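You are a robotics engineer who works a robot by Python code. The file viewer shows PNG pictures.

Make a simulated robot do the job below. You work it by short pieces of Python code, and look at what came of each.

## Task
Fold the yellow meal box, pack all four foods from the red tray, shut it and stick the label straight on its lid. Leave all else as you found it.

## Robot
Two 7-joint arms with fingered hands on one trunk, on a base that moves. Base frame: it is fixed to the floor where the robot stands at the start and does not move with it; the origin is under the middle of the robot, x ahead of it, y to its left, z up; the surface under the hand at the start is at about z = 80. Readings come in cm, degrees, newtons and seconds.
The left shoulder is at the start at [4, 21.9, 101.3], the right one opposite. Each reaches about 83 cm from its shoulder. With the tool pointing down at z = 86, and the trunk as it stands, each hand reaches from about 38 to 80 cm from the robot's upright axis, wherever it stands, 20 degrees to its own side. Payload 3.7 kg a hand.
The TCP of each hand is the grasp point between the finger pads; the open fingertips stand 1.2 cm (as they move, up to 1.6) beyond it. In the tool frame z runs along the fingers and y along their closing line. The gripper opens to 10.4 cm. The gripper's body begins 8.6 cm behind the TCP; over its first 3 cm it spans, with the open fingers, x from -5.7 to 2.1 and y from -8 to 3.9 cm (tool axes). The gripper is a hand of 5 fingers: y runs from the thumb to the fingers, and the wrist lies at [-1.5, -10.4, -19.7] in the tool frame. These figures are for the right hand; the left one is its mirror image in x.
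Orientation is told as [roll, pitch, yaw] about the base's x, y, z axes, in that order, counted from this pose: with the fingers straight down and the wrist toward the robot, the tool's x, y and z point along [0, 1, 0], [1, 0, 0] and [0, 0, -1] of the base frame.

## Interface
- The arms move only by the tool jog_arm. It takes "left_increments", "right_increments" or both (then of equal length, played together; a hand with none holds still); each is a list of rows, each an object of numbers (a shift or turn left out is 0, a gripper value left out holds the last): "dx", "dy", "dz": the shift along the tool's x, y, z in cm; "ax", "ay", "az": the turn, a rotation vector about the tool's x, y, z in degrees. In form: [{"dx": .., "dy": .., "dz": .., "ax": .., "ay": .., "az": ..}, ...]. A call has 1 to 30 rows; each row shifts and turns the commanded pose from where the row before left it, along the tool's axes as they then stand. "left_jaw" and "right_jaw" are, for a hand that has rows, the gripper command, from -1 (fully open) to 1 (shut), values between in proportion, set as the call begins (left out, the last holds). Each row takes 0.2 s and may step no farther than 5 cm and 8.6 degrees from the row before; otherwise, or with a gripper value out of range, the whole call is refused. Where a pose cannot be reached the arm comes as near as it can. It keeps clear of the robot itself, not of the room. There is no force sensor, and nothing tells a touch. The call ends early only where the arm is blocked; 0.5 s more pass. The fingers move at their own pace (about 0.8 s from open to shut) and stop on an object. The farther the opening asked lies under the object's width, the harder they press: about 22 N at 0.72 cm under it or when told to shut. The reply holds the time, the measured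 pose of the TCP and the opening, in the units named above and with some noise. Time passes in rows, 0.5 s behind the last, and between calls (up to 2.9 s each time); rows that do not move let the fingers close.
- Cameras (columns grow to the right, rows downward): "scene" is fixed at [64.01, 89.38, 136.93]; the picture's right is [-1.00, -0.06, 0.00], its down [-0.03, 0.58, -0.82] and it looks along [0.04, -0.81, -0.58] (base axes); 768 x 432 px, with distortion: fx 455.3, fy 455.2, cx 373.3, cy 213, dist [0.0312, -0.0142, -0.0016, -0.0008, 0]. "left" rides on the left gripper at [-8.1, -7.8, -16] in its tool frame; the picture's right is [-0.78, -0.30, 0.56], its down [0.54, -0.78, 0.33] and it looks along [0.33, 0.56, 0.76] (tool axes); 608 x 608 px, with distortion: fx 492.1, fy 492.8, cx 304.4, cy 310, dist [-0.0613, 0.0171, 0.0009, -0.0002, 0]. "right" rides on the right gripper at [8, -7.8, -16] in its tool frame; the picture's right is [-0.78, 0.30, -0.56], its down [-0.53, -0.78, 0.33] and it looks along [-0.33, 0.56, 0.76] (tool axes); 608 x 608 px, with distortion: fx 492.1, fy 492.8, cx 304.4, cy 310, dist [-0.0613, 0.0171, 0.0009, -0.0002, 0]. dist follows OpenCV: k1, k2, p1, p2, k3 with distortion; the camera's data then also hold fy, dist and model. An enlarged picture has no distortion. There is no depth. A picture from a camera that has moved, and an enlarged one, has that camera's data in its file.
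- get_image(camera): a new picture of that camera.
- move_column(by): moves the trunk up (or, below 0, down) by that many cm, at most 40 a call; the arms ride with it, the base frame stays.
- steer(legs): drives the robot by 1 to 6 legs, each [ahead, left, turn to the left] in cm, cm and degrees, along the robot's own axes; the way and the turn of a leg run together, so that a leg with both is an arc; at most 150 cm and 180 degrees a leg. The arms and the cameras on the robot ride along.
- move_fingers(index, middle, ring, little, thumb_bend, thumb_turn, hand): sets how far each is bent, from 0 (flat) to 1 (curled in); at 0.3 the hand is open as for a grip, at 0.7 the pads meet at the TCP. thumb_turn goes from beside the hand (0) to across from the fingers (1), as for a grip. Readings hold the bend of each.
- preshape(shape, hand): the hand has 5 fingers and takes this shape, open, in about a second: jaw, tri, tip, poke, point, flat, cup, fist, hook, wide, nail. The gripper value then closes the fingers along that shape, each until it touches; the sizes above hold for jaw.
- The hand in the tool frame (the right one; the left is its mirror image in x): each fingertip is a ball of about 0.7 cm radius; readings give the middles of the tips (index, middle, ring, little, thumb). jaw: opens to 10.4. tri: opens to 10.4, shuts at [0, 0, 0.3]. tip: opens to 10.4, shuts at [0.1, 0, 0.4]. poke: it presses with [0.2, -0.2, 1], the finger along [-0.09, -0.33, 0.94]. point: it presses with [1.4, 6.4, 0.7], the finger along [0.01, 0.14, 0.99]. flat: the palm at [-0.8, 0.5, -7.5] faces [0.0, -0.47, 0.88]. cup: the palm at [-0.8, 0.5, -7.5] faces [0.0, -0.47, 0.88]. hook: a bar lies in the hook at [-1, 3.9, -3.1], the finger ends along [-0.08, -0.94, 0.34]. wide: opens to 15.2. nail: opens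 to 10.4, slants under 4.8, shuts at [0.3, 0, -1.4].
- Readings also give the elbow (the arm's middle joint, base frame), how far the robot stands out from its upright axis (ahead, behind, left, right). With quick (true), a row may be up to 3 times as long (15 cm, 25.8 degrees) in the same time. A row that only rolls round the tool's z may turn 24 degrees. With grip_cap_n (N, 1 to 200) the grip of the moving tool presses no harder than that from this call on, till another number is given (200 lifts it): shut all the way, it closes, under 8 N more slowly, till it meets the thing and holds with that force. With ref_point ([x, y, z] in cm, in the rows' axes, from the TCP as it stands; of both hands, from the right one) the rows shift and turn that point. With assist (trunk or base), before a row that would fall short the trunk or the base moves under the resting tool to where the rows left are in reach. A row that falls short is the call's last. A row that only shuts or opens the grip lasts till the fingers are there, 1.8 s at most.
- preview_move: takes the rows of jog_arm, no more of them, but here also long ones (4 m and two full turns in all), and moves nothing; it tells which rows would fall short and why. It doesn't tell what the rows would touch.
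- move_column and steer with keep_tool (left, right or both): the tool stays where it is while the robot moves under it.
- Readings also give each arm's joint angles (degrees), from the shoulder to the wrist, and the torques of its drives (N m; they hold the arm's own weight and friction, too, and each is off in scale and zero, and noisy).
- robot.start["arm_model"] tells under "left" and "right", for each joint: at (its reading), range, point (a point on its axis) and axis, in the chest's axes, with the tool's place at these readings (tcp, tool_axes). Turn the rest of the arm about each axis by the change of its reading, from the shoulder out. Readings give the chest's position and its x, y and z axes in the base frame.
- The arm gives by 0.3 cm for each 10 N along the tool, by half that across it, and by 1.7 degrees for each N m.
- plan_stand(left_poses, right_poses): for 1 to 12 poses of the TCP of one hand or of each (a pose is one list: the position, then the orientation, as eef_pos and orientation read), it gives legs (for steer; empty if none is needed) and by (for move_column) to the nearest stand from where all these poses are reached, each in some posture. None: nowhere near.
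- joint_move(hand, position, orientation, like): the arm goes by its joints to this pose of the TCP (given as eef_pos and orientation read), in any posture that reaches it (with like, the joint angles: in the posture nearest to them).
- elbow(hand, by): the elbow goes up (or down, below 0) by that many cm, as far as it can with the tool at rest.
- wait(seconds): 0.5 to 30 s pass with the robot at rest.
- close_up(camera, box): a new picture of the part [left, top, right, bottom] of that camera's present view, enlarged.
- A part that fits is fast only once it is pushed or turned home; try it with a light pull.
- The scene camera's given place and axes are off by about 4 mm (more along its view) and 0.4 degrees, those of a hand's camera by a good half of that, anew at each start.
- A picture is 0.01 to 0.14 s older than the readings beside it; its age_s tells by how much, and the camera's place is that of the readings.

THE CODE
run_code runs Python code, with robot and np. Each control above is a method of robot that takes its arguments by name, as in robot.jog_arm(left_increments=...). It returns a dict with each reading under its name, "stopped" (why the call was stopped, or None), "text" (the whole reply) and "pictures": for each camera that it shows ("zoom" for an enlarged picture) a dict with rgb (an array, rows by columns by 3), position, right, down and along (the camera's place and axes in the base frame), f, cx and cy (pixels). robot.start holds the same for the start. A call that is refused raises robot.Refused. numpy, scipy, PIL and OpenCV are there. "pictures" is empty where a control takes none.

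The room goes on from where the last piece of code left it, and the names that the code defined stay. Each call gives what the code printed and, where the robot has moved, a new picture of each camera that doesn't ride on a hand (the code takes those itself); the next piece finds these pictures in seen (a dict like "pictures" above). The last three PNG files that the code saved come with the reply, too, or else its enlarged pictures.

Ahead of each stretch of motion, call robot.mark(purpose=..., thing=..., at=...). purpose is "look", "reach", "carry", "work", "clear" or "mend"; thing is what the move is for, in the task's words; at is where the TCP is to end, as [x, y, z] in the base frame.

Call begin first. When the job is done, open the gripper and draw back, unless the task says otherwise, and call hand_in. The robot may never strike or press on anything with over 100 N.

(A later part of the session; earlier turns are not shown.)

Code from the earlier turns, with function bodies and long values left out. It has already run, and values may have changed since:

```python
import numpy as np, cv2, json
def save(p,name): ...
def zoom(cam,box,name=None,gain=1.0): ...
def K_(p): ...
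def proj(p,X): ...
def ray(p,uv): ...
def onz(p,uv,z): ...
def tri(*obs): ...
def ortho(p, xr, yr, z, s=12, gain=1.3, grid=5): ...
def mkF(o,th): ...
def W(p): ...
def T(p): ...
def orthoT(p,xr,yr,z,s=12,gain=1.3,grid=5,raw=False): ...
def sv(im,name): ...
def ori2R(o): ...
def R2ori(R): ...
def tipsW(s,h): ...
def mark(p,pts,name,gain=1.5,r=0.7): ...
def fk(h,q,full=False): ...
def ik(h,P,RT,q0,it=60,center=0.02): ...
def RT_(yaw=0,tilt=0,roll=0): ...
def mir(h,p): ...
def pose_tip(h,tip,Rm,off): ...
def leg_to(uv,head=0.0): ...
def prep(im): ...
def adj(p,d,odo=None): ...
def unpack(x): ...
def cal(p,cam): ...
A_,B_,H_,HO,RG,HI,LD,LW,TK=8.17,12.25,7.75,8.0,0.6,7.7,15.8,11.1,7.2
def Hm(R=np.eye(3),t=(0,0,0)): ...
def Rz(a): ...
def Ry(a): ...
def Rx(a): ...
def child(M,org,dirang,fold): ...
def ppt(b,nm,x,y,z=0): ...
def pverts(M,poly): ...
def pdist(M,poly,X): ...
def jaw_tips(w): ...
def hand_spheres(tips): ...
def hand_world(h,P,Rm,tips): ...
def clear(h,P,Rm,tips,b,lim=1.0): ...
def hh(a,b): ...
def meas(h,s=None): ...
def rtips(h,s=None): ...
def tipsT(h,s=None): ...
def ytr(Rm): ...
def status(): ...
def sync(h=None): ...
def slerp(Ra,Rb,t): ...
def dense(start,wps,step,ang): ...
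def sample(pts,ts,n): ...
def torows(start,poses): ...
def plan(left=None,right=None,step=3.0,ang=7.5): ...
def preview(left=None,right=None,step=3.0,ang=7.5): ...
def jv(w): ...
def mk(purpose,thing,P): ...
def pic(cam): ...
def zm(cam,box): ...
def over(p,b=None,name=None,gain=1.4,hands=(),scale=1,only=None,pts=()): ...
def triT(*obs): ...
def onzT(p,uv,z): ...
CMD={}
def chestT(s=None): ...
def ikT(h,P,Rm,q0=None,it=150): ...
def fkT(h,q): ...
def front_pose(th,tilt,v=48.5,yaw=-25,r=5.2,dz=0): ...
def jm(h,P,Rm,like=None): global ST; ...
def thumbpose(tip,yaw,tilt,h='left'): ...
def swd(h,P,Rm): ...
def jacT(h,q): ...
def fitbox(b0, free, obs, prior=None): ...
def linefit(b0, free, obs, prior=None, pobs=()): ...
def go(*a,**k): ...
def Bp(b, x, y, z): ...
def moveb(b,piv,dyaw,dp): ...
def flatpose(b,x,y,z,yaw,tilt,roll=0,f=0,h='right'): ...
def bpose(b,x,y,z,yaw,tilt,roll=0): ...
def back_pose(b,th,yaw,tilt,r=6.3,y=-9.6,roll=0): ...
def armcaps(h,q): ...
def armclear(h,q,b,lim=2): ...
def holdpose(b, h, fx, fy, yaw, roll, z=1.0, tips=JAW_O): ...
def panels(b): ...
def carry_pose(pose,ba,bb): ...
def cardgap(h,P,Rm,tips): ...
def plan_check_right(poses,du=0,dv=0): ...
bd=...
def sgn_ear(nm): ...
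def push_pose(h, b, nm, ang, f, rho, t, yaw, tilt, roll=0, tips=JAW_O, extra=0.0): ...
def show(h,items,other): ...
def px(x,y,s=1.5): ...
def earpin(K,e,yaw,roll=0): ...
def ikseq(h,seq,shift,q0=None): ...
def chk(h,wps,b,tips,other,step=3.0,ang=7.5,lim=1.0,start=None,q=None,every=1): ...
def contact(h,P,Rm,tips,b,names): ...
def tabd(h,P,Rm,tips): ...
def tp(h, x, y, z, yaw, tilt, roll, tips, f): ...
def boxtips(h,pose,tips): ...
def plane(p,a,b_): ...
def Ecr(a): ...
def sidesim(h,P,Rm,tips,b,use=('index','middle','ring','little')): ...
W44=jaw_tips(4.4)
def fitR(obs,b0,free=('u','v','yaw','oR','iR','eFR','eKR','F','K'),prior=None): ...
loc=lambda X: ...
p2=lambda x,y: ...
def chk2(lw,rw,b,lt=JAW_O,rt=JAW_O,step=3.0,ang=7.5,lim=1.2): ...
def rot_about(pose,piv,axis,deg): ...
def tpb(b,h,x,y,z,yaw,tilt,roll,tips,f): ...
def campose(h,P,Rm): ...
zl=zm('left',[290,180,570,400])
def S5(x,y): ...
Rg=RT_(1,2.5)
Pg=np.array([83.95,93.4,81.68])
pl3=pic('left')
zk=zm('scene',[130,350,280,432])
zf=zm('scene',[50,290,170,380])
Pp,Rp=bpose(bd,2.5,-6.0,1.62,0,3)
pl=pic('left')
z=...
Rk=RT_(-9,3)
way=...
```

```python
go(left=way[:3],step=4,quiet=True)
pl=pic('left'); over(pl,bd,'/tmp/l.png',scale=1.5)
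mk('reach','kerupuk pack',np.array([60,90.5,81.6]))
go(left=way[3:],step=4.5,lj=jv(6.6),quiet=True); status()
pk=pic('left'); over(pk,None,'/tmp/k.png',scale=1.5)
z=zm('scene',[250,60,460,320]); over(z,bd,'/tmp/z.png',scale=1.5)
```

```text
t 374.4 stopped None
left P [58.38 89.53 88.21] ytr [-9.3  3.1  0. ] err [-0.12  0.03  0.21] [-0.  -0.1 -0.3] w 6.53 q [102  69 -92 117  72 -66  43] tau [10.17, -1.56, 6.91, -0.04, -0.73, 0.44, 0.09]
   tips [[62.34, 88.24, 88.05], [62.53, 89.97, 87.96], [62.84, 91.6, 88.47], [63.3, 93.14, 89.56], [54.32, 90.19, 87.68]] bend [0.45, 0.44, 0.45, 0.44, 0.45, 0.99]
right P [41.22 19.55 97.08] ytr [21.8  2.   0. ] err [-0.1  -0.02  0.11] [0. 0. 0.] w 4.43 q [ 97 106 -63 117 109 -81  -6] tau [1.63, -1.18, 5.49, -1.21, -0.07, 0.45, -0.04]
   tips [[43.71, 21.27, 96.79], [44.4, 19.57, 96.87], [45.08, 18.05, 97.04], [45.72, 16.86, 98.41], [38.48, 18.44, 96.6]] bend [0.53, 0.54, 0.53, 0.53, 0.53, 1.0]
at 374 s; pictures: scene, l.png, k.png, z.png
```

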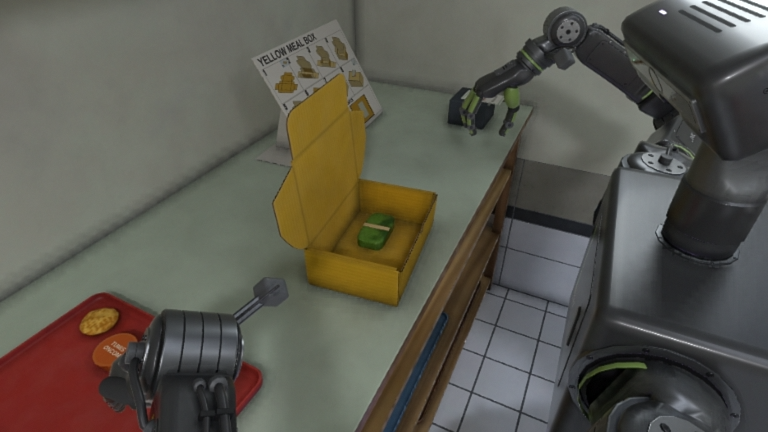

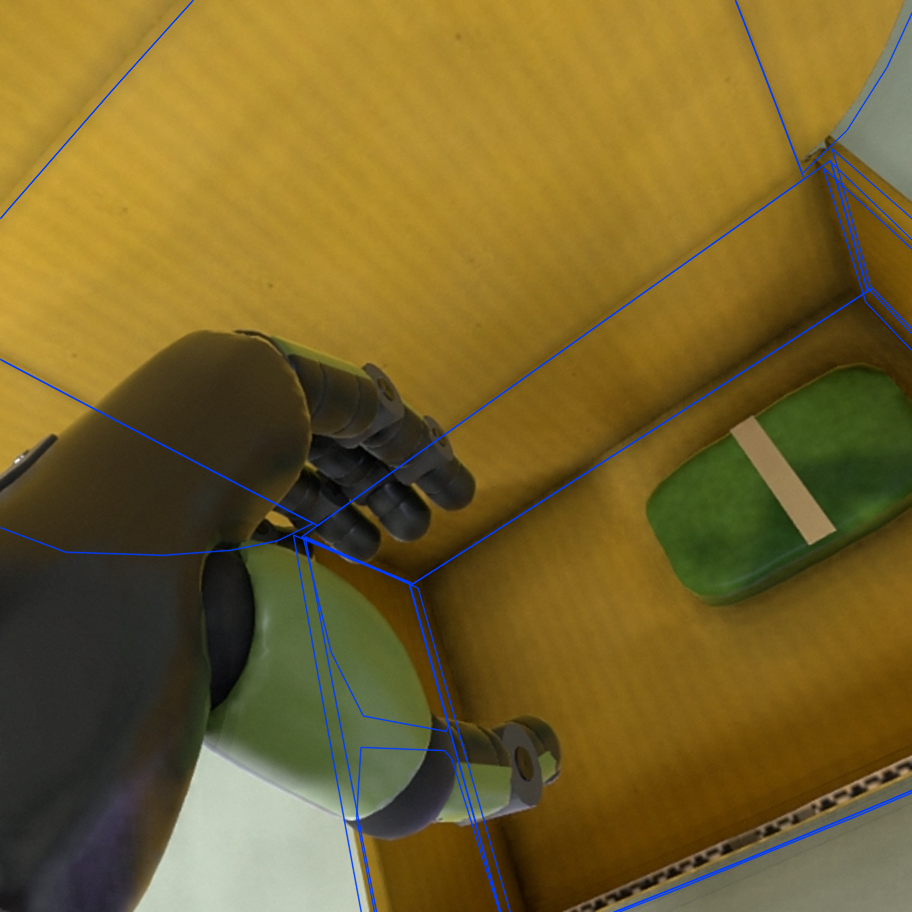

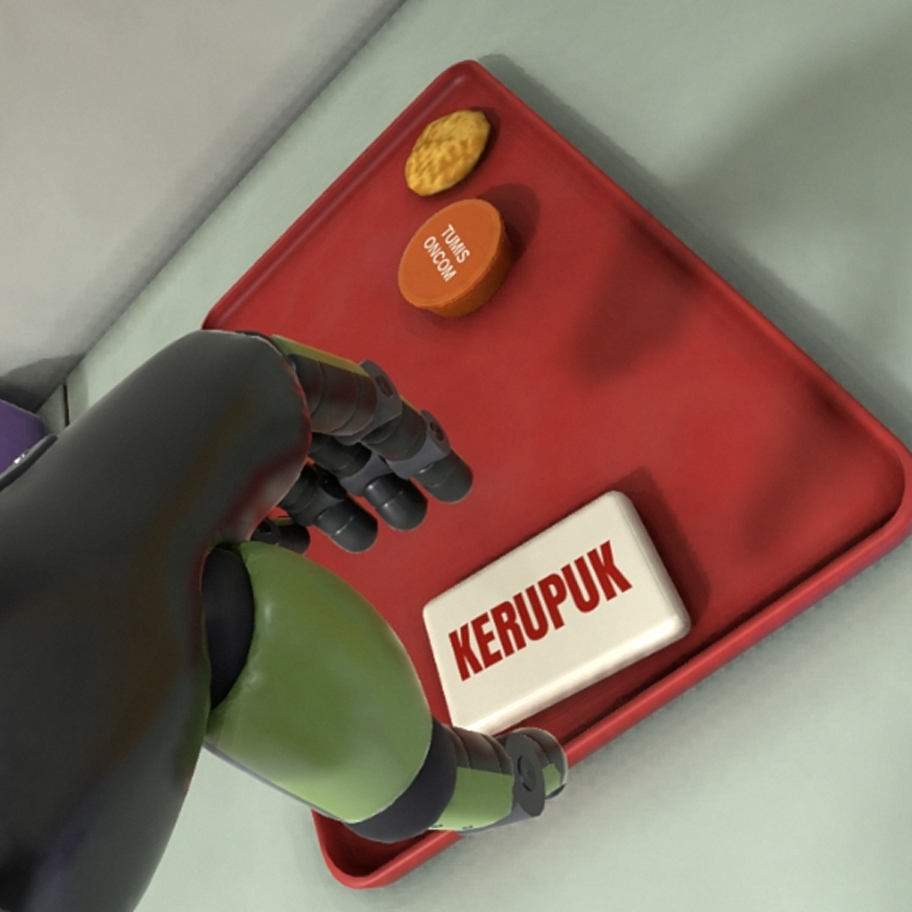

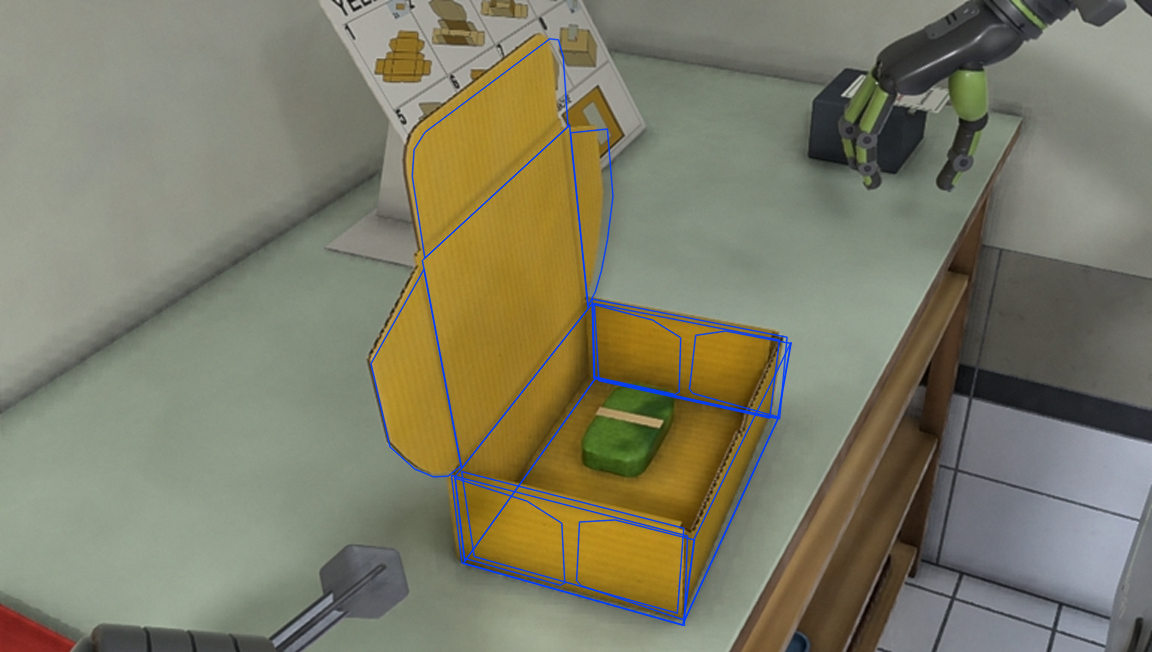

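```python
pbox=pl
obs=[(z,'oL',0,8.3,px(680,617)),(z,'F',H_,12.05,px(688,531)),(z,'F',H_,-12.05,px(783,337)),(z,'L',LD,11.1,px(416,257)),(z,'L',LD,-11.1,px(560,120)),(z,'K',H_,12.05,px(451,477))]
try:
    b1=fitbox(bd,['u','v','yaw','L'],obs)
except Exception as e: print(e)
print([ (k,np.round(loc(ppt(bd,*k)),1)) for k in [('F',H_,12.05),('K',H_,12.05),('L',LD,11.1)]])
print('K top',triT((pk,px(609,541)),(zk,px(498,447))),triT((pk,px(632,586)),(zk,px(565,503))))
print('cup',triT((pk,px(449,254)),(zl,px(688,572))),'fr',triT((pk,px(448,151)),(zl,px(662,272))))
for zz in (81.5,82):
    print(zz,[onzT(pk,px(*a),zz).round(1).tolist()[:2] for a in [(618,487),(421,605),(686,615),(470,725)]],'rim in',[onzT(pk,px(*a),zz).round(1).tolist()[:2] for a in [(890,520),(720,643),(570,738)]],'rim out',[onzT(pk,px(*a),zz).round(1).tolist()[:2] for a in [(720,660),(570,755)]])
print('bottom',[onzT(pk,px(*a),80.5).round(1).tolist()[:2] for a in [(685,634),(510,728)]])
zk2=zm('left',[270,310,500,540]); over(zk2,None,'/tmp/k.png',scale=1.5)
```

```text
{'u': 54.09, 'v': 45.95, 'yaw': 6.67, 'L': -3.56} res cm [ 0.09 17.08 13.51  0.17  0.27  0.18]
[(('F', 7.75, 12.05), array([ -8.7, -12. ,   7.8])), (('K', 7.75, 12.05), array([ 8.2, 12. ,  7.8])), (('L', 15.8, 11.1), array([ 9.3, 11.1, 23.6]))]
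K top (array([60.32, 86.56, 82.21]), [0.1, 0.1]) (array([58.65, 86.81, 82.09]), [0.1, 0.1])
cup (array([77.22, 84.74, 82.31]), [0.1, 0.1]) fr (array([85.45, 81.46, 81.14]), [0.04, 0.04])
81.5 [[62.2, 85.4], [63.8, 94.1], [57.2, 86.1], [58.7, 94.3]] rim in [[55.8, 80.0], [55.9, 85.8], [56.3, 91.3]] rim out [[55.5, 86.1], [55.9, 91.6]]
82 [[61.9, 85.3], [63.4, 93.8], [57.0, 86.0], [58.5, 94.1]] rim in [[55.6, 80.0], [55.7, 85.7], [56.1, 91.1]] rim out [[55.4, 86.0], [55.7, 91.4]]
bottom [[57.1, 86.6], [58.2, 93.5]]
at 374 s; pictures: k.png
```

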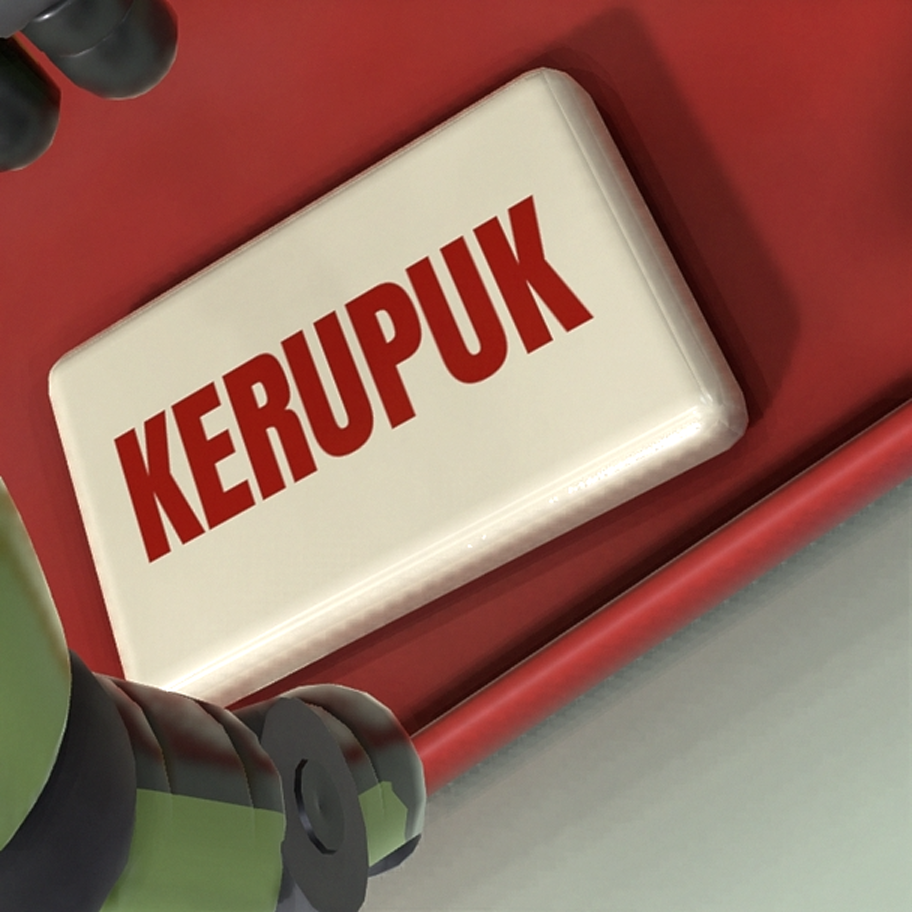

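```python
z_=zm('scene',[250,60,460,320])
obs=[(z_,'oL',0,8.3,px(680,617)),(z_,'F',H_,-12.05,px(688,531)),(z_,'F',H_,12.05,px(783,337)),(z_,'L',LD,11.1,px(416,257)),(z_,'L',LD,-11.1,px(560,120)),(z_,'K',H_,12.05,px(451,477))]
b1=fitbox(bd,['u','v','yaw','L'],obs)
bd_old=dict(bd); bd.update(b1)
over(pbox,bd,'/tmp/l.png',scale=1.5)
print('front top',[loc(onzT(pbox,px(*a),87.9)).round(2) for a in [(590,905),(900,770)]])
print('leaf',[loc(onzT(pbox,px(*a),82.3)).round(2) for a in [(742,423),(823,537),(646,510),(700,590),(870,365)]])
Rk=RT_(-10,1); Pk=np.array([60.7,89.96,81.55])
go(left=[(np.array([60.6,89.95,84.3]),Rk,2.5),(Pk,Rk,1.0)],lj=jv(5.9),quiet=True); status()
pk2=pic('left'); over(pk2,None,'/tmp/k.png',scale=1.5)
```

```text
{'u': 53.96, 'v': 45.89, 'yaw': 5.71, 'L': -4.36} res cm [0.07 0.11 0.04 0.03 0.15 0.3 ]
front top [array([-8.85,  5.28,  7.85]), array([-8.86, -3.24,  7.85])]
leaf [array([ 4.17, -4.82,  2.25]), array([-1.21, -4.84,  2.25]), array([ 3.2 , -0.02,  2.25]), array([-0.67, -0.35,  2.25]), array([ 3.35, -9.54,  2.25])]
t 375.9 stopped None
left P [60.62 89.88 81.75] ytr [-10.    0.9  -0.2] err [-0.08 -0.08  0.2 ] [-0.2  0.1 -0. ] w 5.8 q [ 94  66 -94 111  67 -58  42] tau [9.91, -0.05, 6.76, 0.15, -0.47, 0.38, 0.06]
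   tips [[64.15, 88.63, 81.36], [64.38, 90.3, 81.38], [64.71, 91.89, 81.81], [65.19, 93.48, 83.0], [57.1, 90.56, 81.35]] bend [0.47, 0.47, 0.47, 0.48, 0.48, 1.0]
right P [41.23 19.5  97.05] ytr [21.8  2.   0. ] err [-0.09 -0.07  0.08] [0. 0. 0.] w 4.43 q [ 97 106 -63 117 109 -81  -6] tau [1.39, -1.92, 5.4, -1.76, -0.02, 0.48, -0.07]
   tips [[43.72, 21.22, 96.76], [44.41, 19.52, 96.84], [45.09, 18.0, 97.01], [45.73, 16.81, 98.38], [38.49, 18.39, 96.57]] bend [0.53, 0.54, 0.53, 0.53, 0.53, 1.0]
at 376 s; pictures: scene, l.png, k.png
```

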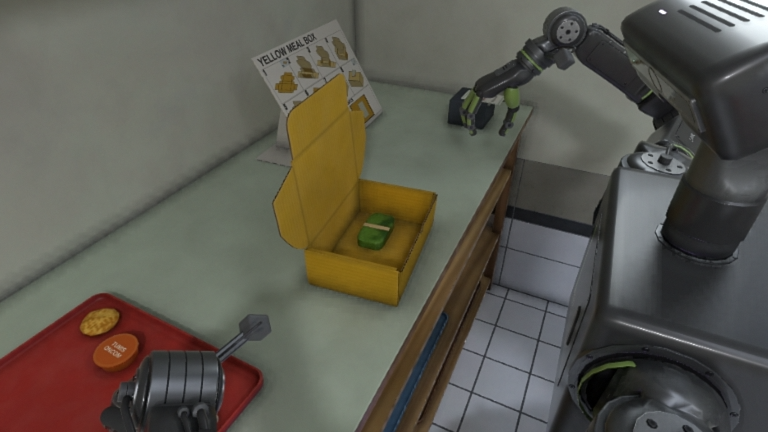

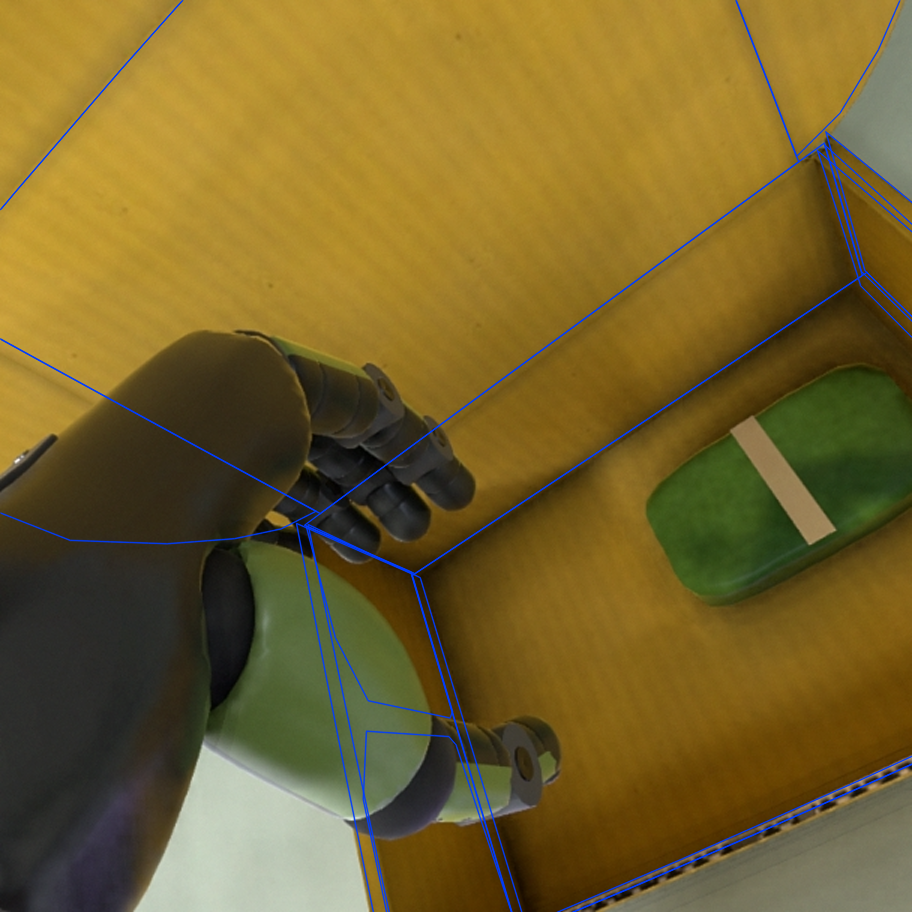

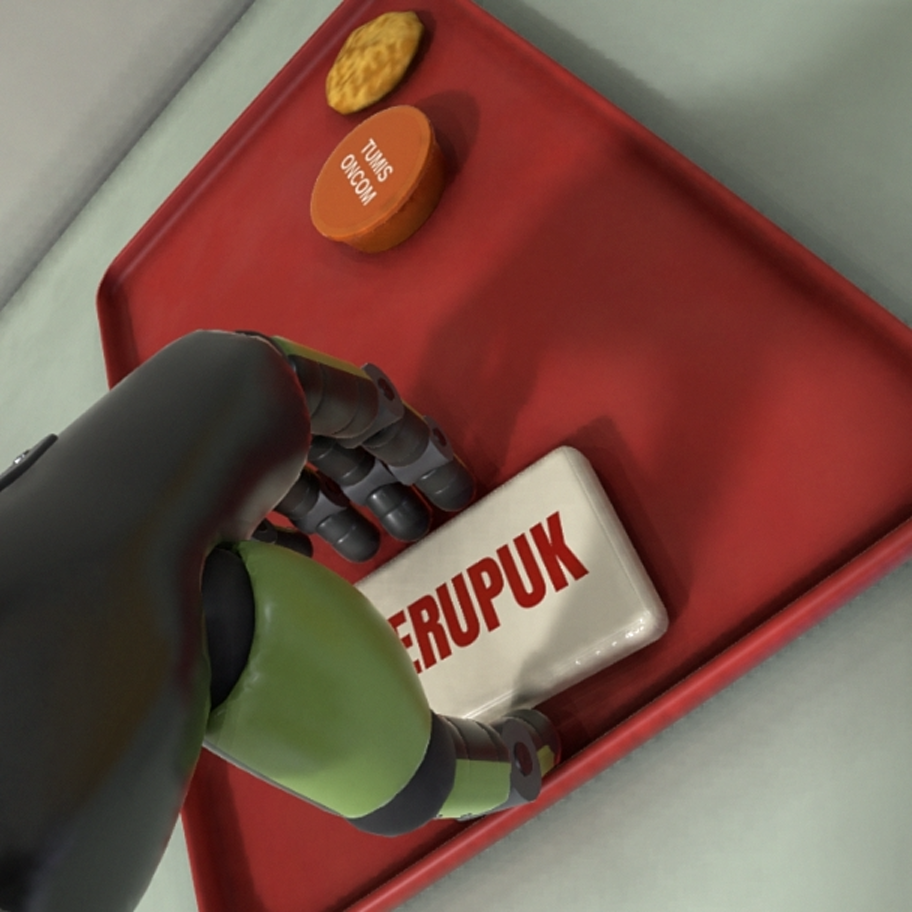

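```python
go(left=[(Pk,Rk)],lj=1.0,grip_cap_n=8,quiet=True); status()
pk3=pic('left'); over(pk3,None,'/tmp/k.png',scale=1.5)
Pp,Rp=bpose(bd,1.8,5.1,1.45,0,2.5)
way=[(Pk+np.array([0.2,0,3.5]),Rk,2.0),(np.array([55,77,92.]),RT_(-4,2)),(Bp(bd,-2,20,12.5),Rp),(Bp(bd,-1,9,11.5),Rp),(Bp(bd,0.6,5.1,8.0),Rp,3),(Bp(bd,1.5,5.1,4.5),Rp,2),(Pp,Rp,1)]
q=chk('left',way,bd,jaw_tips(5.6),('right',*CMD['right'],W44),step=4,lim=1.5,every=1)
```

```text
t 377.0 stopped None
left P [60.49 90.05 81.8 ] ytr [-9.9  0.9 -0.2] err [-0.21  0.09  0.25] [-0.2  0.1  0.1] w 4.96 q [ 94  66 -94 111  67 -58  42] tau [10.69, -0.14, 6.93, 0.65, -0.47, 0.56, 0.07]
   tips [[63.61, 88.89, 81.41], [63.73, 90.55, 81.51], [64.14, 92.24, 81.78], [64.04, 93.72, 83.08], [57.13, 90.51, 81.42]] bend [0.51, 0.51, 0.52, 0.55, 0.52, 1.0]
right P [41.22 19.51 97.06] ytr [21.8  2.   0. ] err [-0.11 -0.06  0.09] [0. 0. 0.] w 4.43 q [ 97 106 -63 117 109 -81  -6] tau [1.62, -1.7, 5.44, -1.39, -0.06, 0.42, -0.07]
   tips [[43.71, 21.23, 96.77], [44.39, 19.54, 96.85], [45.07, 18.02, 97.02], [45.71, 16.82, 98.39], [38.48, 18.41, 96.58]] bend [0.53, 0.54, 0.53, 0.53, 0.53, 1.0]
0 [ 6.9 44.1  3.4] [-10   1   0] 38.2 [ 94  66 -91 110  69 -61  40] 0.0 {} {} 57.7
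1 [ 6.7 43.5  5.3] [-10   1   0] 38.0 [ 94  65 -88 111  70 -64  41] 0.0 {} {} 56.9
2 [ 5.2 40.4  7. ] [-8  1  0] 36.1 [ 95  62 -86 115  68 -70  49] 0.0 {} {} 53.4
3 [ 3.8 37.2  8.7] [-7  2  0] 34.5 [ 97  58 -85 119  67 -76  56] 0.0 {} {} 49.8
4 [ 2.4 34.  10.4] [-5  2  0] 33.3 [100  54 -84 122  68 -81  64] 0.0 {} {} 46.0
5 [ 0.9 30.9 12. ] [-4  2  0] 32.6 [103  48 -84 123  69 -86  71] 0.0 {} {} 42.2
6 [-0.6 27.3 12.1] [-1  2  0] 32.0 [106  41 -86 124  69 -90  82] 0.0 {} {} 38.0
7 [-2.2 23.8 12.3] [2 2 0] 32.1 [110  33 -89 124  71 -92  92] 0.0 {} {} 33.9
8 [-3.7 20.3 12.5] [5 2 0] 32.8 [114  25 -91 123  74 -94 102] 0.0 {} {} 29.8
9 [-3.4 16.6 12.2] [6 2 0] 35.2 [116  17 -94 117  76 -92 105] 0.0 {} {} 26.5
10 [-2.7 12.8 11.9] [6 2 0] 38.0 [117  10 -96 111  76 -90 106] 0.0 {} {} 23.5
11 [-1.9  9.  11.5] [6 2 0] 41.0 [117   3 -97 103  77 -89 106] 0.0 {} {} 19.7
12 [-0.9  7.   9.7] [6 2 0] 42.8 [115   0 -99  99  75 -87 106] 0.0 {} {} 17.5
13 [0.1 5.1 7.9] [6 2 0] 44.5 [ 112   -4 -100   94   73  -86  105] 0.0 {} {} 15.8
14 [0.6 5.2 6. ] [6 2 0] 44.6 [ 110   -4 -102   94   71  -85  106] 0.0 {'iL': ('little_d', 1.5)} {} 16.0
15 [1.  5.2 4.3] [6 2 0] 44.7 [ 107   -4 -102   94   68  -85  106] 0.0 {'K': ('middle_p', 1.0), 'L': ('middle_p', 1.0), 'iL': ('little_m', 1.3)} {} 16.1
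16 [1.1 5.2 3.4] [6 2 0] 44.7 [ 106   -4 -102   94   66  -85  107] 0.0 {'K': ('middle_p', 0.9), 'L': ('little_p', 0.9), 'dL': ('little_p', 1.4), 'iL': ('little_m', 1.2)} {} 16.1
17 [1.2 5.2 2.4] [6 2 0] 44.8 [ 104   -4 -103   93   64  -85  107] 0.0 {'floor': ('thumb_tip', 1.1), 'K': ('little_p', 0.7), 'eKL': ('little_p', 1.5), 'L': ('little_p', 0.7), 'dL': ('little_p', 1.3), 'iL': ('little_p', 1.0), 'table': ('thumb_tip', 1.3)} {} 16.2
18 [1.3 5.3 1.5] [6 2 0] 44.8 [ 102   -4 -103   93   63  -86  107] 0.0 {'floor': ('thumb_tip', 0.1), 'K': ('little_p', 0.6), 'eKL': ('little_p', 1.3), 'L': ('little_p', 0.8), 'dL': ('little_p', 1.4), 'oL': ('little_p', 1.5), 'iL': ('little_p', 0.9), 'table': ('thumb_tip', 0.3)} {} 16.4
at 377 s; pictures: scene, k.png
```

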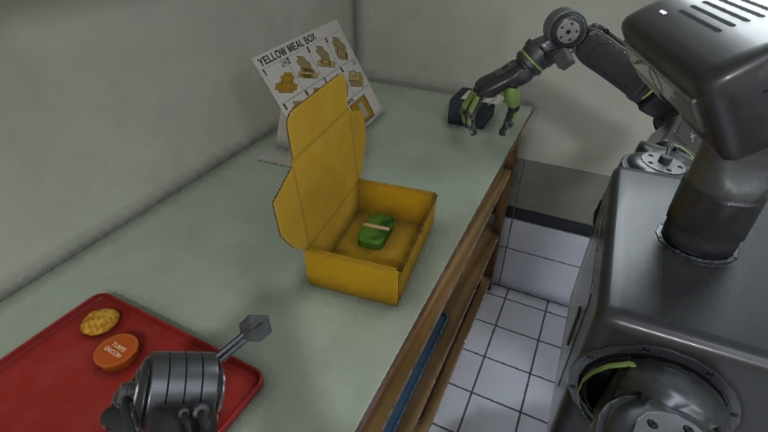

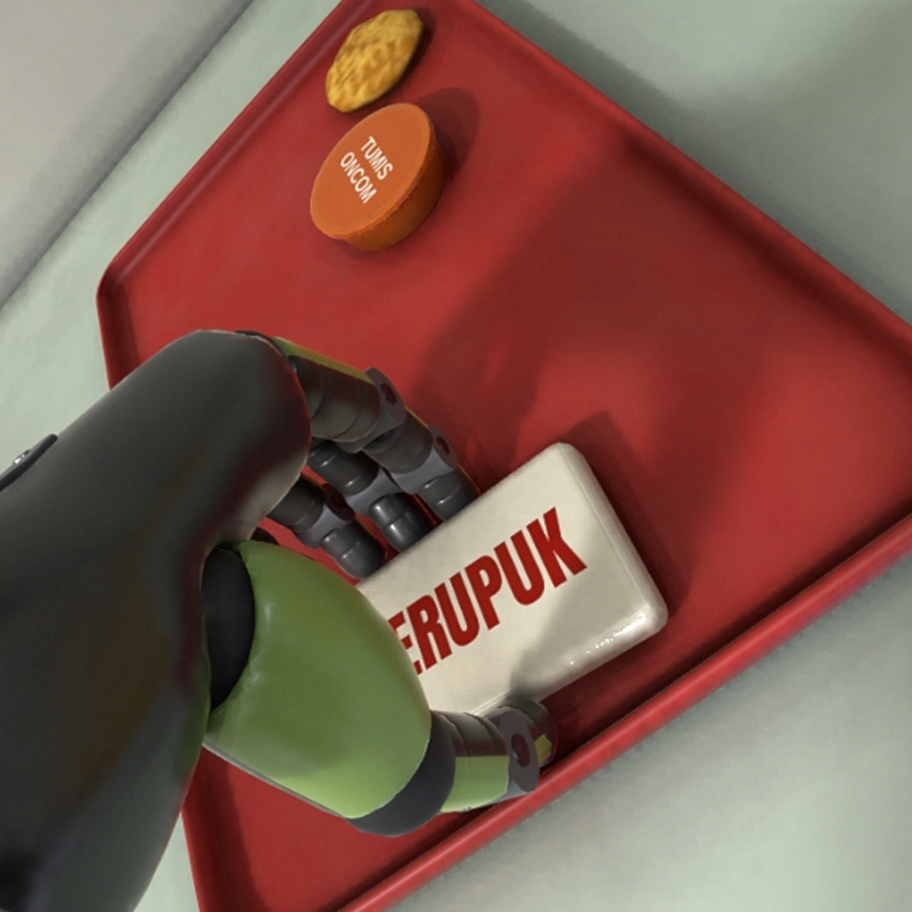

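```python
Pp,Rp=bpose(bd,1.95,5.15,1.5,0,2.5)
way[-1]=(Pp,Rp,1.0); way[-2]=(Bp(bd,1.7,5.15,4.0),Rp,2)
mk('carry','kerupuk pack',Pp)
go(left=way,step=4,quiet=True); status()
pl=pic('left'); over(pl,bd,'/tmp/l.png',scale=1.5)
```

```text
t 381.3 stopped None
left P [55.15 51.2  81.81] ytr [ 5.6  2.4 -0.2] err [-0.24 -0.01  0.26] [-0.2  0.1 -0.1] w 4.89 q [ 94  -2 -94  95  55 -94 102] tau [12.92, -0.28, 5.22, 0.08, -0.69, -0.08, 0.1]
   tips [[58.48, 50.92, 81.51], [58.15, 52.54, 81.6], [58.0, 54.28, 81.92], [57.46, 55.65, 83.09], [51.81, 50.91, 81.37]] bend [0.51, 0.51, 0.52, 0.56, 0.52, 1.0]
right P [41.28 19.52 96.94] ytr [21.8  2.   0.1] err [-0.04 -0.05 -0.03] [0.1 0.  0. ] w 4.43 q [ 97 106 -63 117 109 -81  -6] tau [1.5, -0.88, 5.19, -1.56, -0.11, 0.56, -0.14]
   tips [[43.77, 21.24, 96.65], [44.46, 19.54, 96.73], [45.13, 18.02, 96.89], [45.78, 16.83, 98.26], [38.54, 18.41, 96.46]] bend [0.53, 0.54, 0.53, 0.53, 0.53, 1.0]
at 381 s; pictures: scene, l.png
```

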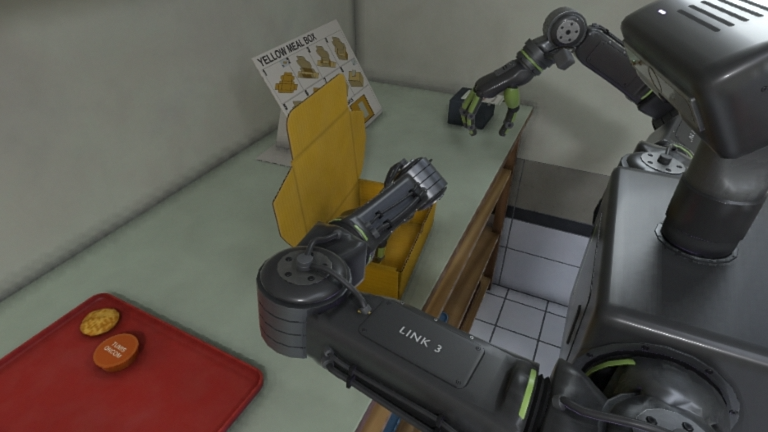

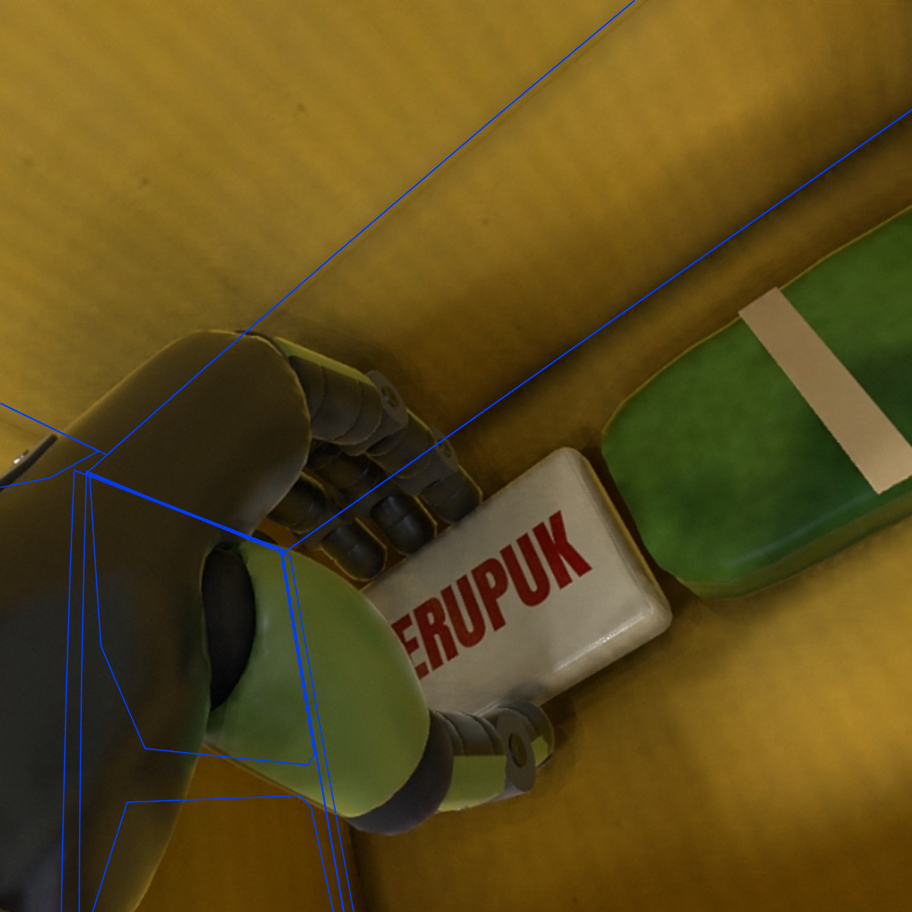

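```python
mk('clear','kerupuk pack',Bp(bd,-1,9,12))
go(left=[(Pp,Rp)],lj=jv(5.6),quiet=True)
way=[(Bp(bd,1.85,5.15,4.0),Rp,1.5),(Bp(bd,0.3,5.3,9.0),Rp,3),(Bp(bd,-1.5,10,12),Rp)]
go(left=way,step=4,quiet=True)
pbox=pic('left'); over(pbox,bd,'/tmp/l.png',scale=1.5)
Rcu=RT_(-5,1.5)
way=[(Bp(bd,-2,22,13),RT_(2,2)),(np.array([62,79,92.]),RT_(-2,2)),(np.array([76.3,84.3,87.]),Rcu)]
q=chk('left',way,bd,jaw_tips(7.4),('right',*CMD['right'],W44),step=4.5,lim=1.5,every=1)
```

```text
0 [-3.1 14.2 12.4] [4 2 0] 36.4 [113  15 -91 115  74 -94 103] 0.0 {} {} 24.6
1 [-3.7 18.7 12.7] [3 2 0] 33.3 [115  24 -93 122  75 -91 101] 0.0 {} {} 28.4
2 [-3.2 22.7 12.9] [2 2 0] 31.8 [116  32 -94 125  75 -88  95] 0.0 {} {} 32.5
3 [ 0.1 25.7 12.6] [1 2 0] 33.3 [114  38 -95 122  73 -84  86] 0.0 {} {} 36.6
4 [ 3.4 28.8 12.3] [0 2 0] 35.3 [112  43 -95 117  71 -80  76] 0.0 {} {} 40.7
5 [ 6.7 31.8 12.1] [-2  2  0] 37.8 [109  46 -95 111  70 -77  67] 0.0 {} {} 44.3
6 [10.3 34.  11.1] [-2  2  0] 41.1 [106  46 -94 103  70 -73  58] 0.0 {} {} 47.2
7 [14.3 35.5  9.7] [-3  2  0] 44.7 [102  44 -92  94  70 -69  51] 0.0 {} {} 49.8
8 [18.3 36.9  8.3] [-4  2  0] 48.6 [ 98  41 -91  82  71 -65  42] 0.0 {} {} 52.5
9 [22.3 38.4  7. ] [-5  2  0] 52.5 [ 94  36 -88  69  73 -62  32] 0.0 {} {} 55.3
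at 384 s; pictures: scene, l.png
```

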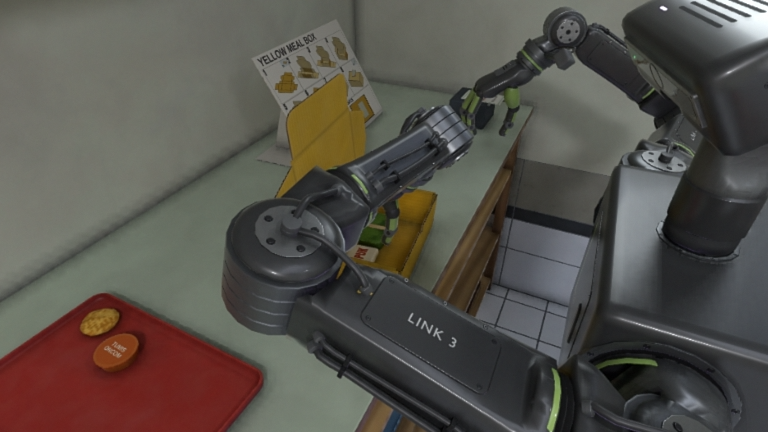

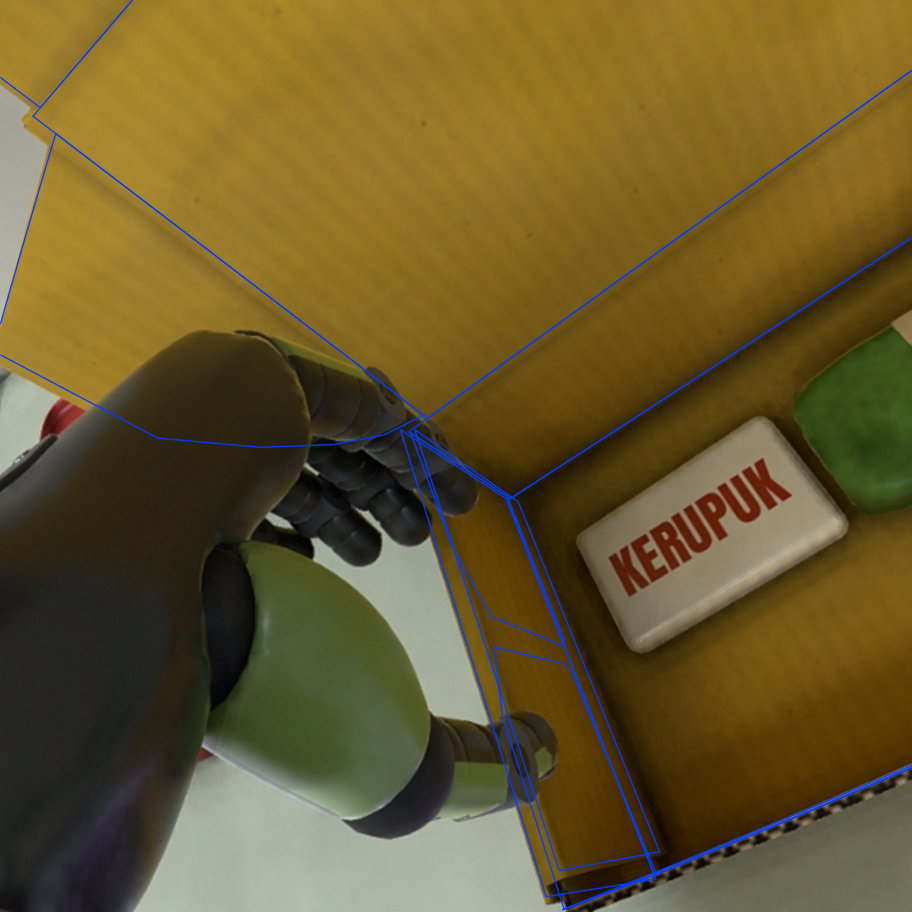

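```python
print('ker',[loc(onzT(pbox,px(*a),82.0)).round(2) for a in [(762,415),(848,522),(577,542),(640,650)]])
mk('reach','orange cup',np.array([77.2,84.5,81.65]))
go(left=way,step=4.5,lj=jv(7.4),quiet=True); status()
pc=pic('left'); over(pc,None,'/tmp/l.png',scale=1.5)
```

```text
ker [array([3.94, 0.93, 1.95]), array([-1.13,  0.65,  1.95]), array([3.42, 9.41, 1.95]), array([-1.61,  8.89,  1.95])]
t 386.3 stopped None
left P [76.22 84.34 87.2 ] ytr [-5.3  1.3  0.1] err [-0.08  0.04  0.2 ] [ 0.1  0.2 -0.3] w 7.4 q [ 95  36 -88  70  72 -62  33] tau [15.88, 0.42, 6.3, 0.7, -0.48, 0.58, 0.07]
   tips [[80.62, 83.34, 86.87], [80.73, 85.1, 86.9], [81.01, 86.69, 87.35], [81.06, 88.07, 88.57], [71.73, 84.74, 86.75]] bend [0.42, 0.42, 0.41, 0.43, 0.42, 0.99]
right P [41.42 19.5  96.98] ytr [21.8  2.   0.1] err [ 0.09 -0.07  0.01] [0.1 0.  0. ] w 4.43 q [ 96 106 -64 117 109 -80  -6] tau [1.45, -1.24, 5.26, -1.55, -0.12, 0.36, -0.16]
   tips [[43.91, 21.22, 96.69], [44.59, 19.53, 96.77], [45.27, 18.01, 96.93], [45.91, 16.81, 98.3], [38.68, 18.4, 96.5]] bend [0.53, 0.54, 0.53, 0.53, 0.53, 1.0]
at 386 s; pictures: scene, l.png
```

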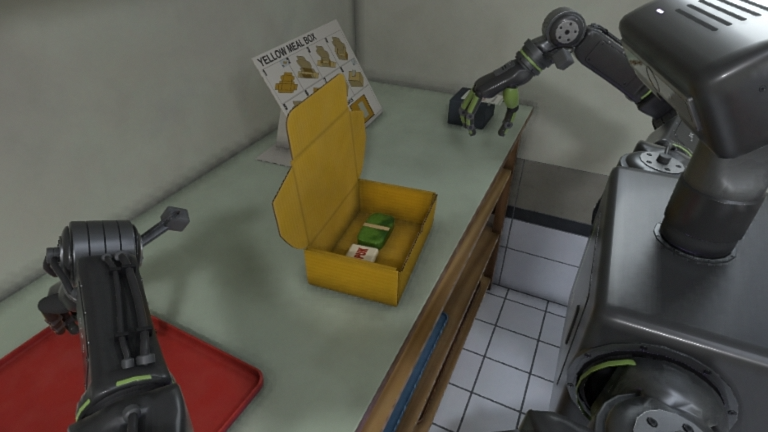

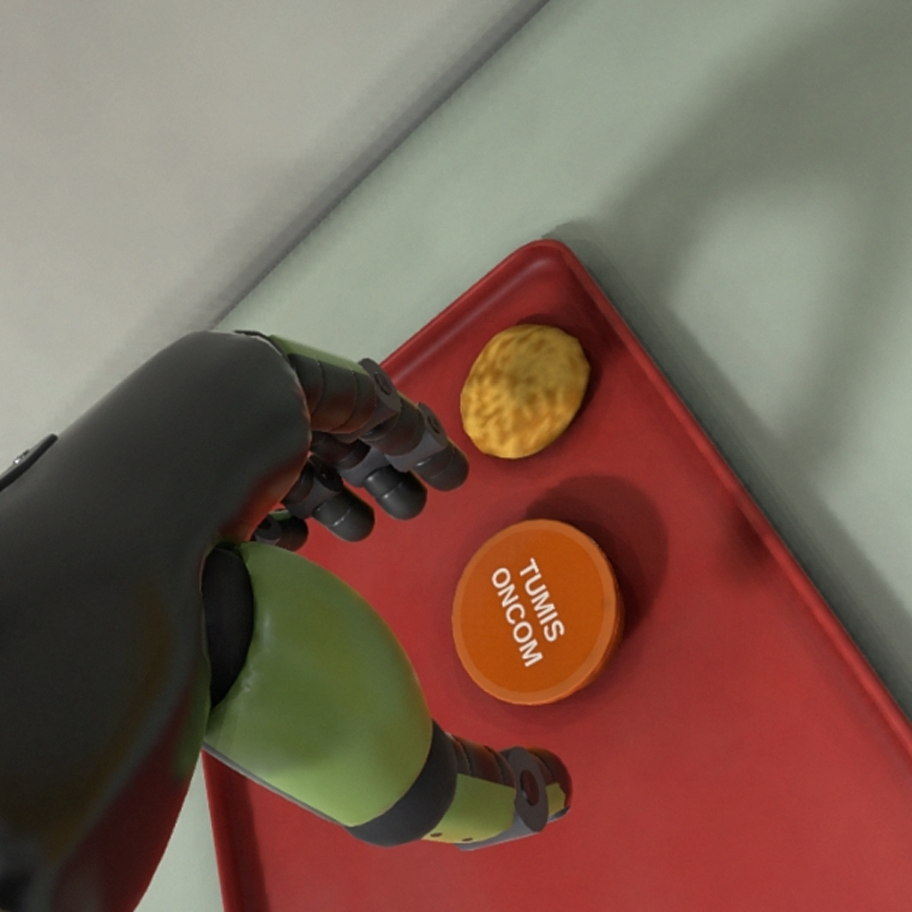

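```python
import cv2
print('O',triT((pk,px(431,243)),(pc,px(502,578))),triT((zl,px(630,525)),(pc,px(502,578))))
def circ(P):
    P=np.array(P)[:,:2]; A=np.c_[2*P,np.ones(len(P))]; s=np.linalg.lstsq(A,(P**2).sum(1),rcond=None)[0]; return s[:2].round(2),round(float(np.sqrt(s[2]+s[:2]@s[:2])),2)
cp=[(453,620),(478,552),(540,519),(600,555),(617,610),(590,677),(528,704),(470,675)]
fp=[(461,400),(483,350),(530,323),(575,340),(590,372),(565,428),(510,458),(470,438)]
for z in (82.0,82.3,82.6): print(z,circ([onzT(pc,px(*a),z) for a in cp]), circ([onzT(zl,px(*a),z) for a in [(545,585),(831,560),(712,446),(665,699),(590,490),(790,655)]]))
fz=[(546,295),(780,243),(672,175),(640,371),(600,195),(760,200),(735,335),(556,335)]
ff=[(357,267),(425,160),(535,129),(637,167),(600,255),(520,305),(435,328),(380,310)]
for z in (80.7,81,81.3): print(z,circ([onzT(pc,px(*a),z) for a in fp]),circ([onzT(zl,px(*a),z) for a in fz]),circ([onzT(zf,px(*a),z) for a in ff]))
print([onzT(pc,px(*a),81).round(1).tolist()[:2] for a in fp])
zc=zm('left',[270,190,440,360]); over(zc,None,'/tmp/k.png',scale=1.5)
```

```text
O (array([78.98, 85.13, 82.17]), [0.07, 0.07]) (array([79.08, 85.14, 82.02]), [0.05, 0.05])
82.0 (array([77.53, 84.73]), 2.99) (array([77.56, 84.75]), 3.01)
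82.3 (array([77.39, 84.62]), 2.95) (array([77.39, 84.73]), 2.98)
82.6 (array([77.24, 84.51]), 2.91) (array([77.21, 84.72]), 2.95)
80.7 (array([86.07, 81.44]), 2.9) (array([85.99, 81.45]), 2.91) (array([85.99, 81.27]), 2.9)
81 (array([85.82, 81.38]), 2.86) (array([85.75, 81.47]), 2.88) (array([85.66, 81.41]), 2.89)
81.3 (array([85.56, 81.32]), 2.82) (array([85.5 , 81.48]), 2.85) (array([85.33, 81.54]), 2.87)
[[87.3, 83.8], [88.7, 81.9], [88.1, 79.7], [86.0, 78.6], [84.3, 78.9], [83.0, 80.8], [83.5, 83.1], [85.5, 84.2]]
at 386 s; pictures: k.png
```

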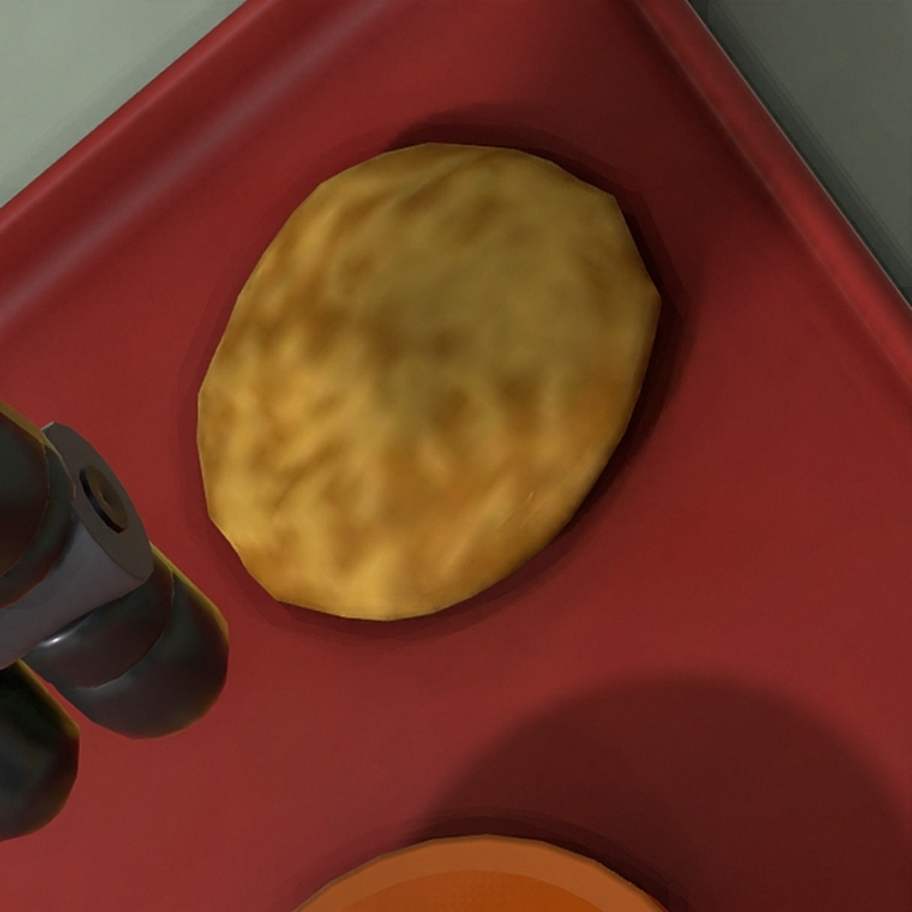

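```python
X,r,N=hand_world('left',np.zeros(3),RT_(0,0),jaw_tips(6.2))
for x,rr,n in zip(X,r,N):
    if n.startswith(('middle','thumb')) : print(n,x.round(2),rr)
print('tray corner',triT((pc,px(547,238)),(zf,px(527,17))),triT((pc,px(547,238)),(pk,px(468,60))))
for z in (81.4,81.8): print(z,'outer',[onzT(zc,px(*a),z).round(2).tolist()[:2] for a in [(0,207),(245,0)]],[onzT(zf,px(*a),z).round(2).tolist()[:2] for a in [(0,348),(430,50)]],[onzT(pl3,px(*a),z).round(2).tolist()[:2] for a in [(410,383),(830,95)]])
Pc=np.array([77.5,84.45,81.45])
go(left=[(np.array([77.4,84.45,84.0]),Rcu,2.5),(Pc,Rcu,1.2)],quiet=True); status()
go(left=[(Pc,Rcu)],lj=1.0,grip_cap_n=8,quiet=True); status()
pc2=pic('left'); over(pc2,None,'/tmp/l.png',scale=1.5)
zc2=zm('left',[230,90,430,290]); over(zc2,None,'/tmp/k.png',scale=1.5)
```

```text
middle_p [3.2 0.4 7.7] 1.0
middle_p [3.64 0.49 6.71] 0.975
middle_p [4.07 0.57 5.73] 0.95
middle_p [4.51 0.66 4.74] 0.925
middle_p [4.95 0.75 3.76] 0.9
middle_m [4.95 0.75 3.76] 0.9
middle_m [4.75 0.86 2.52] 0.8500000000000001
middle_m [4.55 0.96 1.28] 0.8
middle_d [4.55 0.96 1.28] 0.8
middle_d [4.17 1.03 0.44] 0.72
middle_tip [ 3.8  1.1 -0.4] 0.7
thumb_p [-3.  -1.   8.8] 1.6
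thumb_p [-3.12 -0.86  7.53] 1.5
thumb_p [-3.24 -0.72  6.27] 1.4000000000000001
thumb_p [-3.35 -0.58  5.  ] 1.3
thumb_m [-3.35 -0.58  5.  ] 1.0
thumb_m [-3.45 -0.47  3.96] 0.975
thumb_m [-3.55 -0.35  2.92] 0.95
thumb_m [-3.64 -0.24  1.88] 0.925
thumb_m [-3.74 -0.12  0.84] 0.9
thumb_tip [-3.84  0.   -0.24] 0.75
tray corner (array([90.21, 77.06, 81.62]), [0.25, 0.25]) (array([91.35, 77.04, 80.87]), [0.06, 0.06])
81.4 outer [[91.79, 84.65], [91.64, 80.66]] [[91.62, 88.59], [91.2, 78.73]] [[91.93, 92.97], [91.4, 78.69]]
81.8 outer [[91.34, 84.5], [91.19, 80.59]] [[91.13, 88.72], [90.71, 78.93]] [[91.53, 92.77], [91.01, 78.85]]
t 387.5 stopped None
left P [77.33 84.36 81.63] ytr [-5.1  1.4  0.2] err [-0.17 -0.09  0.18] [ 0.2  0.1 -0.1] w 7.4 q [ 89  35 -89  67  69 -57  33] tau [15.69, 0.26, 6.0, -0.04, -0.27, 0.43, 0.03]
   tips [[81.73, 83.37, 81.31], [81.84, 85.14, 81.34], [82.11, 86.73, 81.79], [82.15, 88.11, 83.01], [72.84, 84.75, 81.17]] bend [0.42, 0.42, 0.41, 0.43, 0.42, 0.99]
right P [41.28 19.38 96.92] ytr [21.8  2.   0.1] err [-0.04 -0.19 -0.05] [0.1 0.  0. ] w 4.43 q [ 96 106 -64 117 109 -81  -6] tau [1.82, -1.61, 5.23, -1.49, -0.05, 0.43, -0.07]
   tips [[43.78, 21.1, 96.63], [44.46, 19.4, 96.71], [45.14, 17.89, 96.87], [45.78, 16.69, 98.24], [38.54, 18.27, 96.44]] bend [0.53, 0.54, 0.53, 0.53, 0.53, 1.0]
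t 389.2 stopped None
left P [77.31 84.36 81.64] ytr [-5.1  1.3  0.2] err [-0.19 -0.09  0.19] [ 0.2  0.2 -0.1] w 5.03 q [ 89  35 -89  67  69 -57  33] tau [15.1, 0.23, 4.94, 1.21, -0.35, 0.53, 0.1]
   tips [[79.94, 83.54, 81.35], [80.13, 85.23, 81.33], [79.54, 86.88, 81.69], [81.95, 88.16, 82.89], [73.33, 84.75, 81.2]] bend [0.55, 0.55, 0.59, 0.44, 0.47, 1.0]
right P [41.25 19.36 96.92] ytr [21.8  2.   0.1] err [-0.07 -0.21 -0.05] [0.1 0.  0. ] w 4.43 q [ 96 106 -64 117 109 -81  -6] tau [1.73, -1.79, 5.39, -1.47, -0.04, 0.4, -0.1]
   tips [[43.74, 21.08, 96.63], [44.42, 19.39, 96.71], [45.1, 17.87, 96.87], [45.74, 16.67, 98.24], [38.51, 18.26, 96.44]] bend [0.53, 0.54, 0.53, 0.53, 0.53, 1.0]
at 389 s; pictures: scene, l.png, k.png
```

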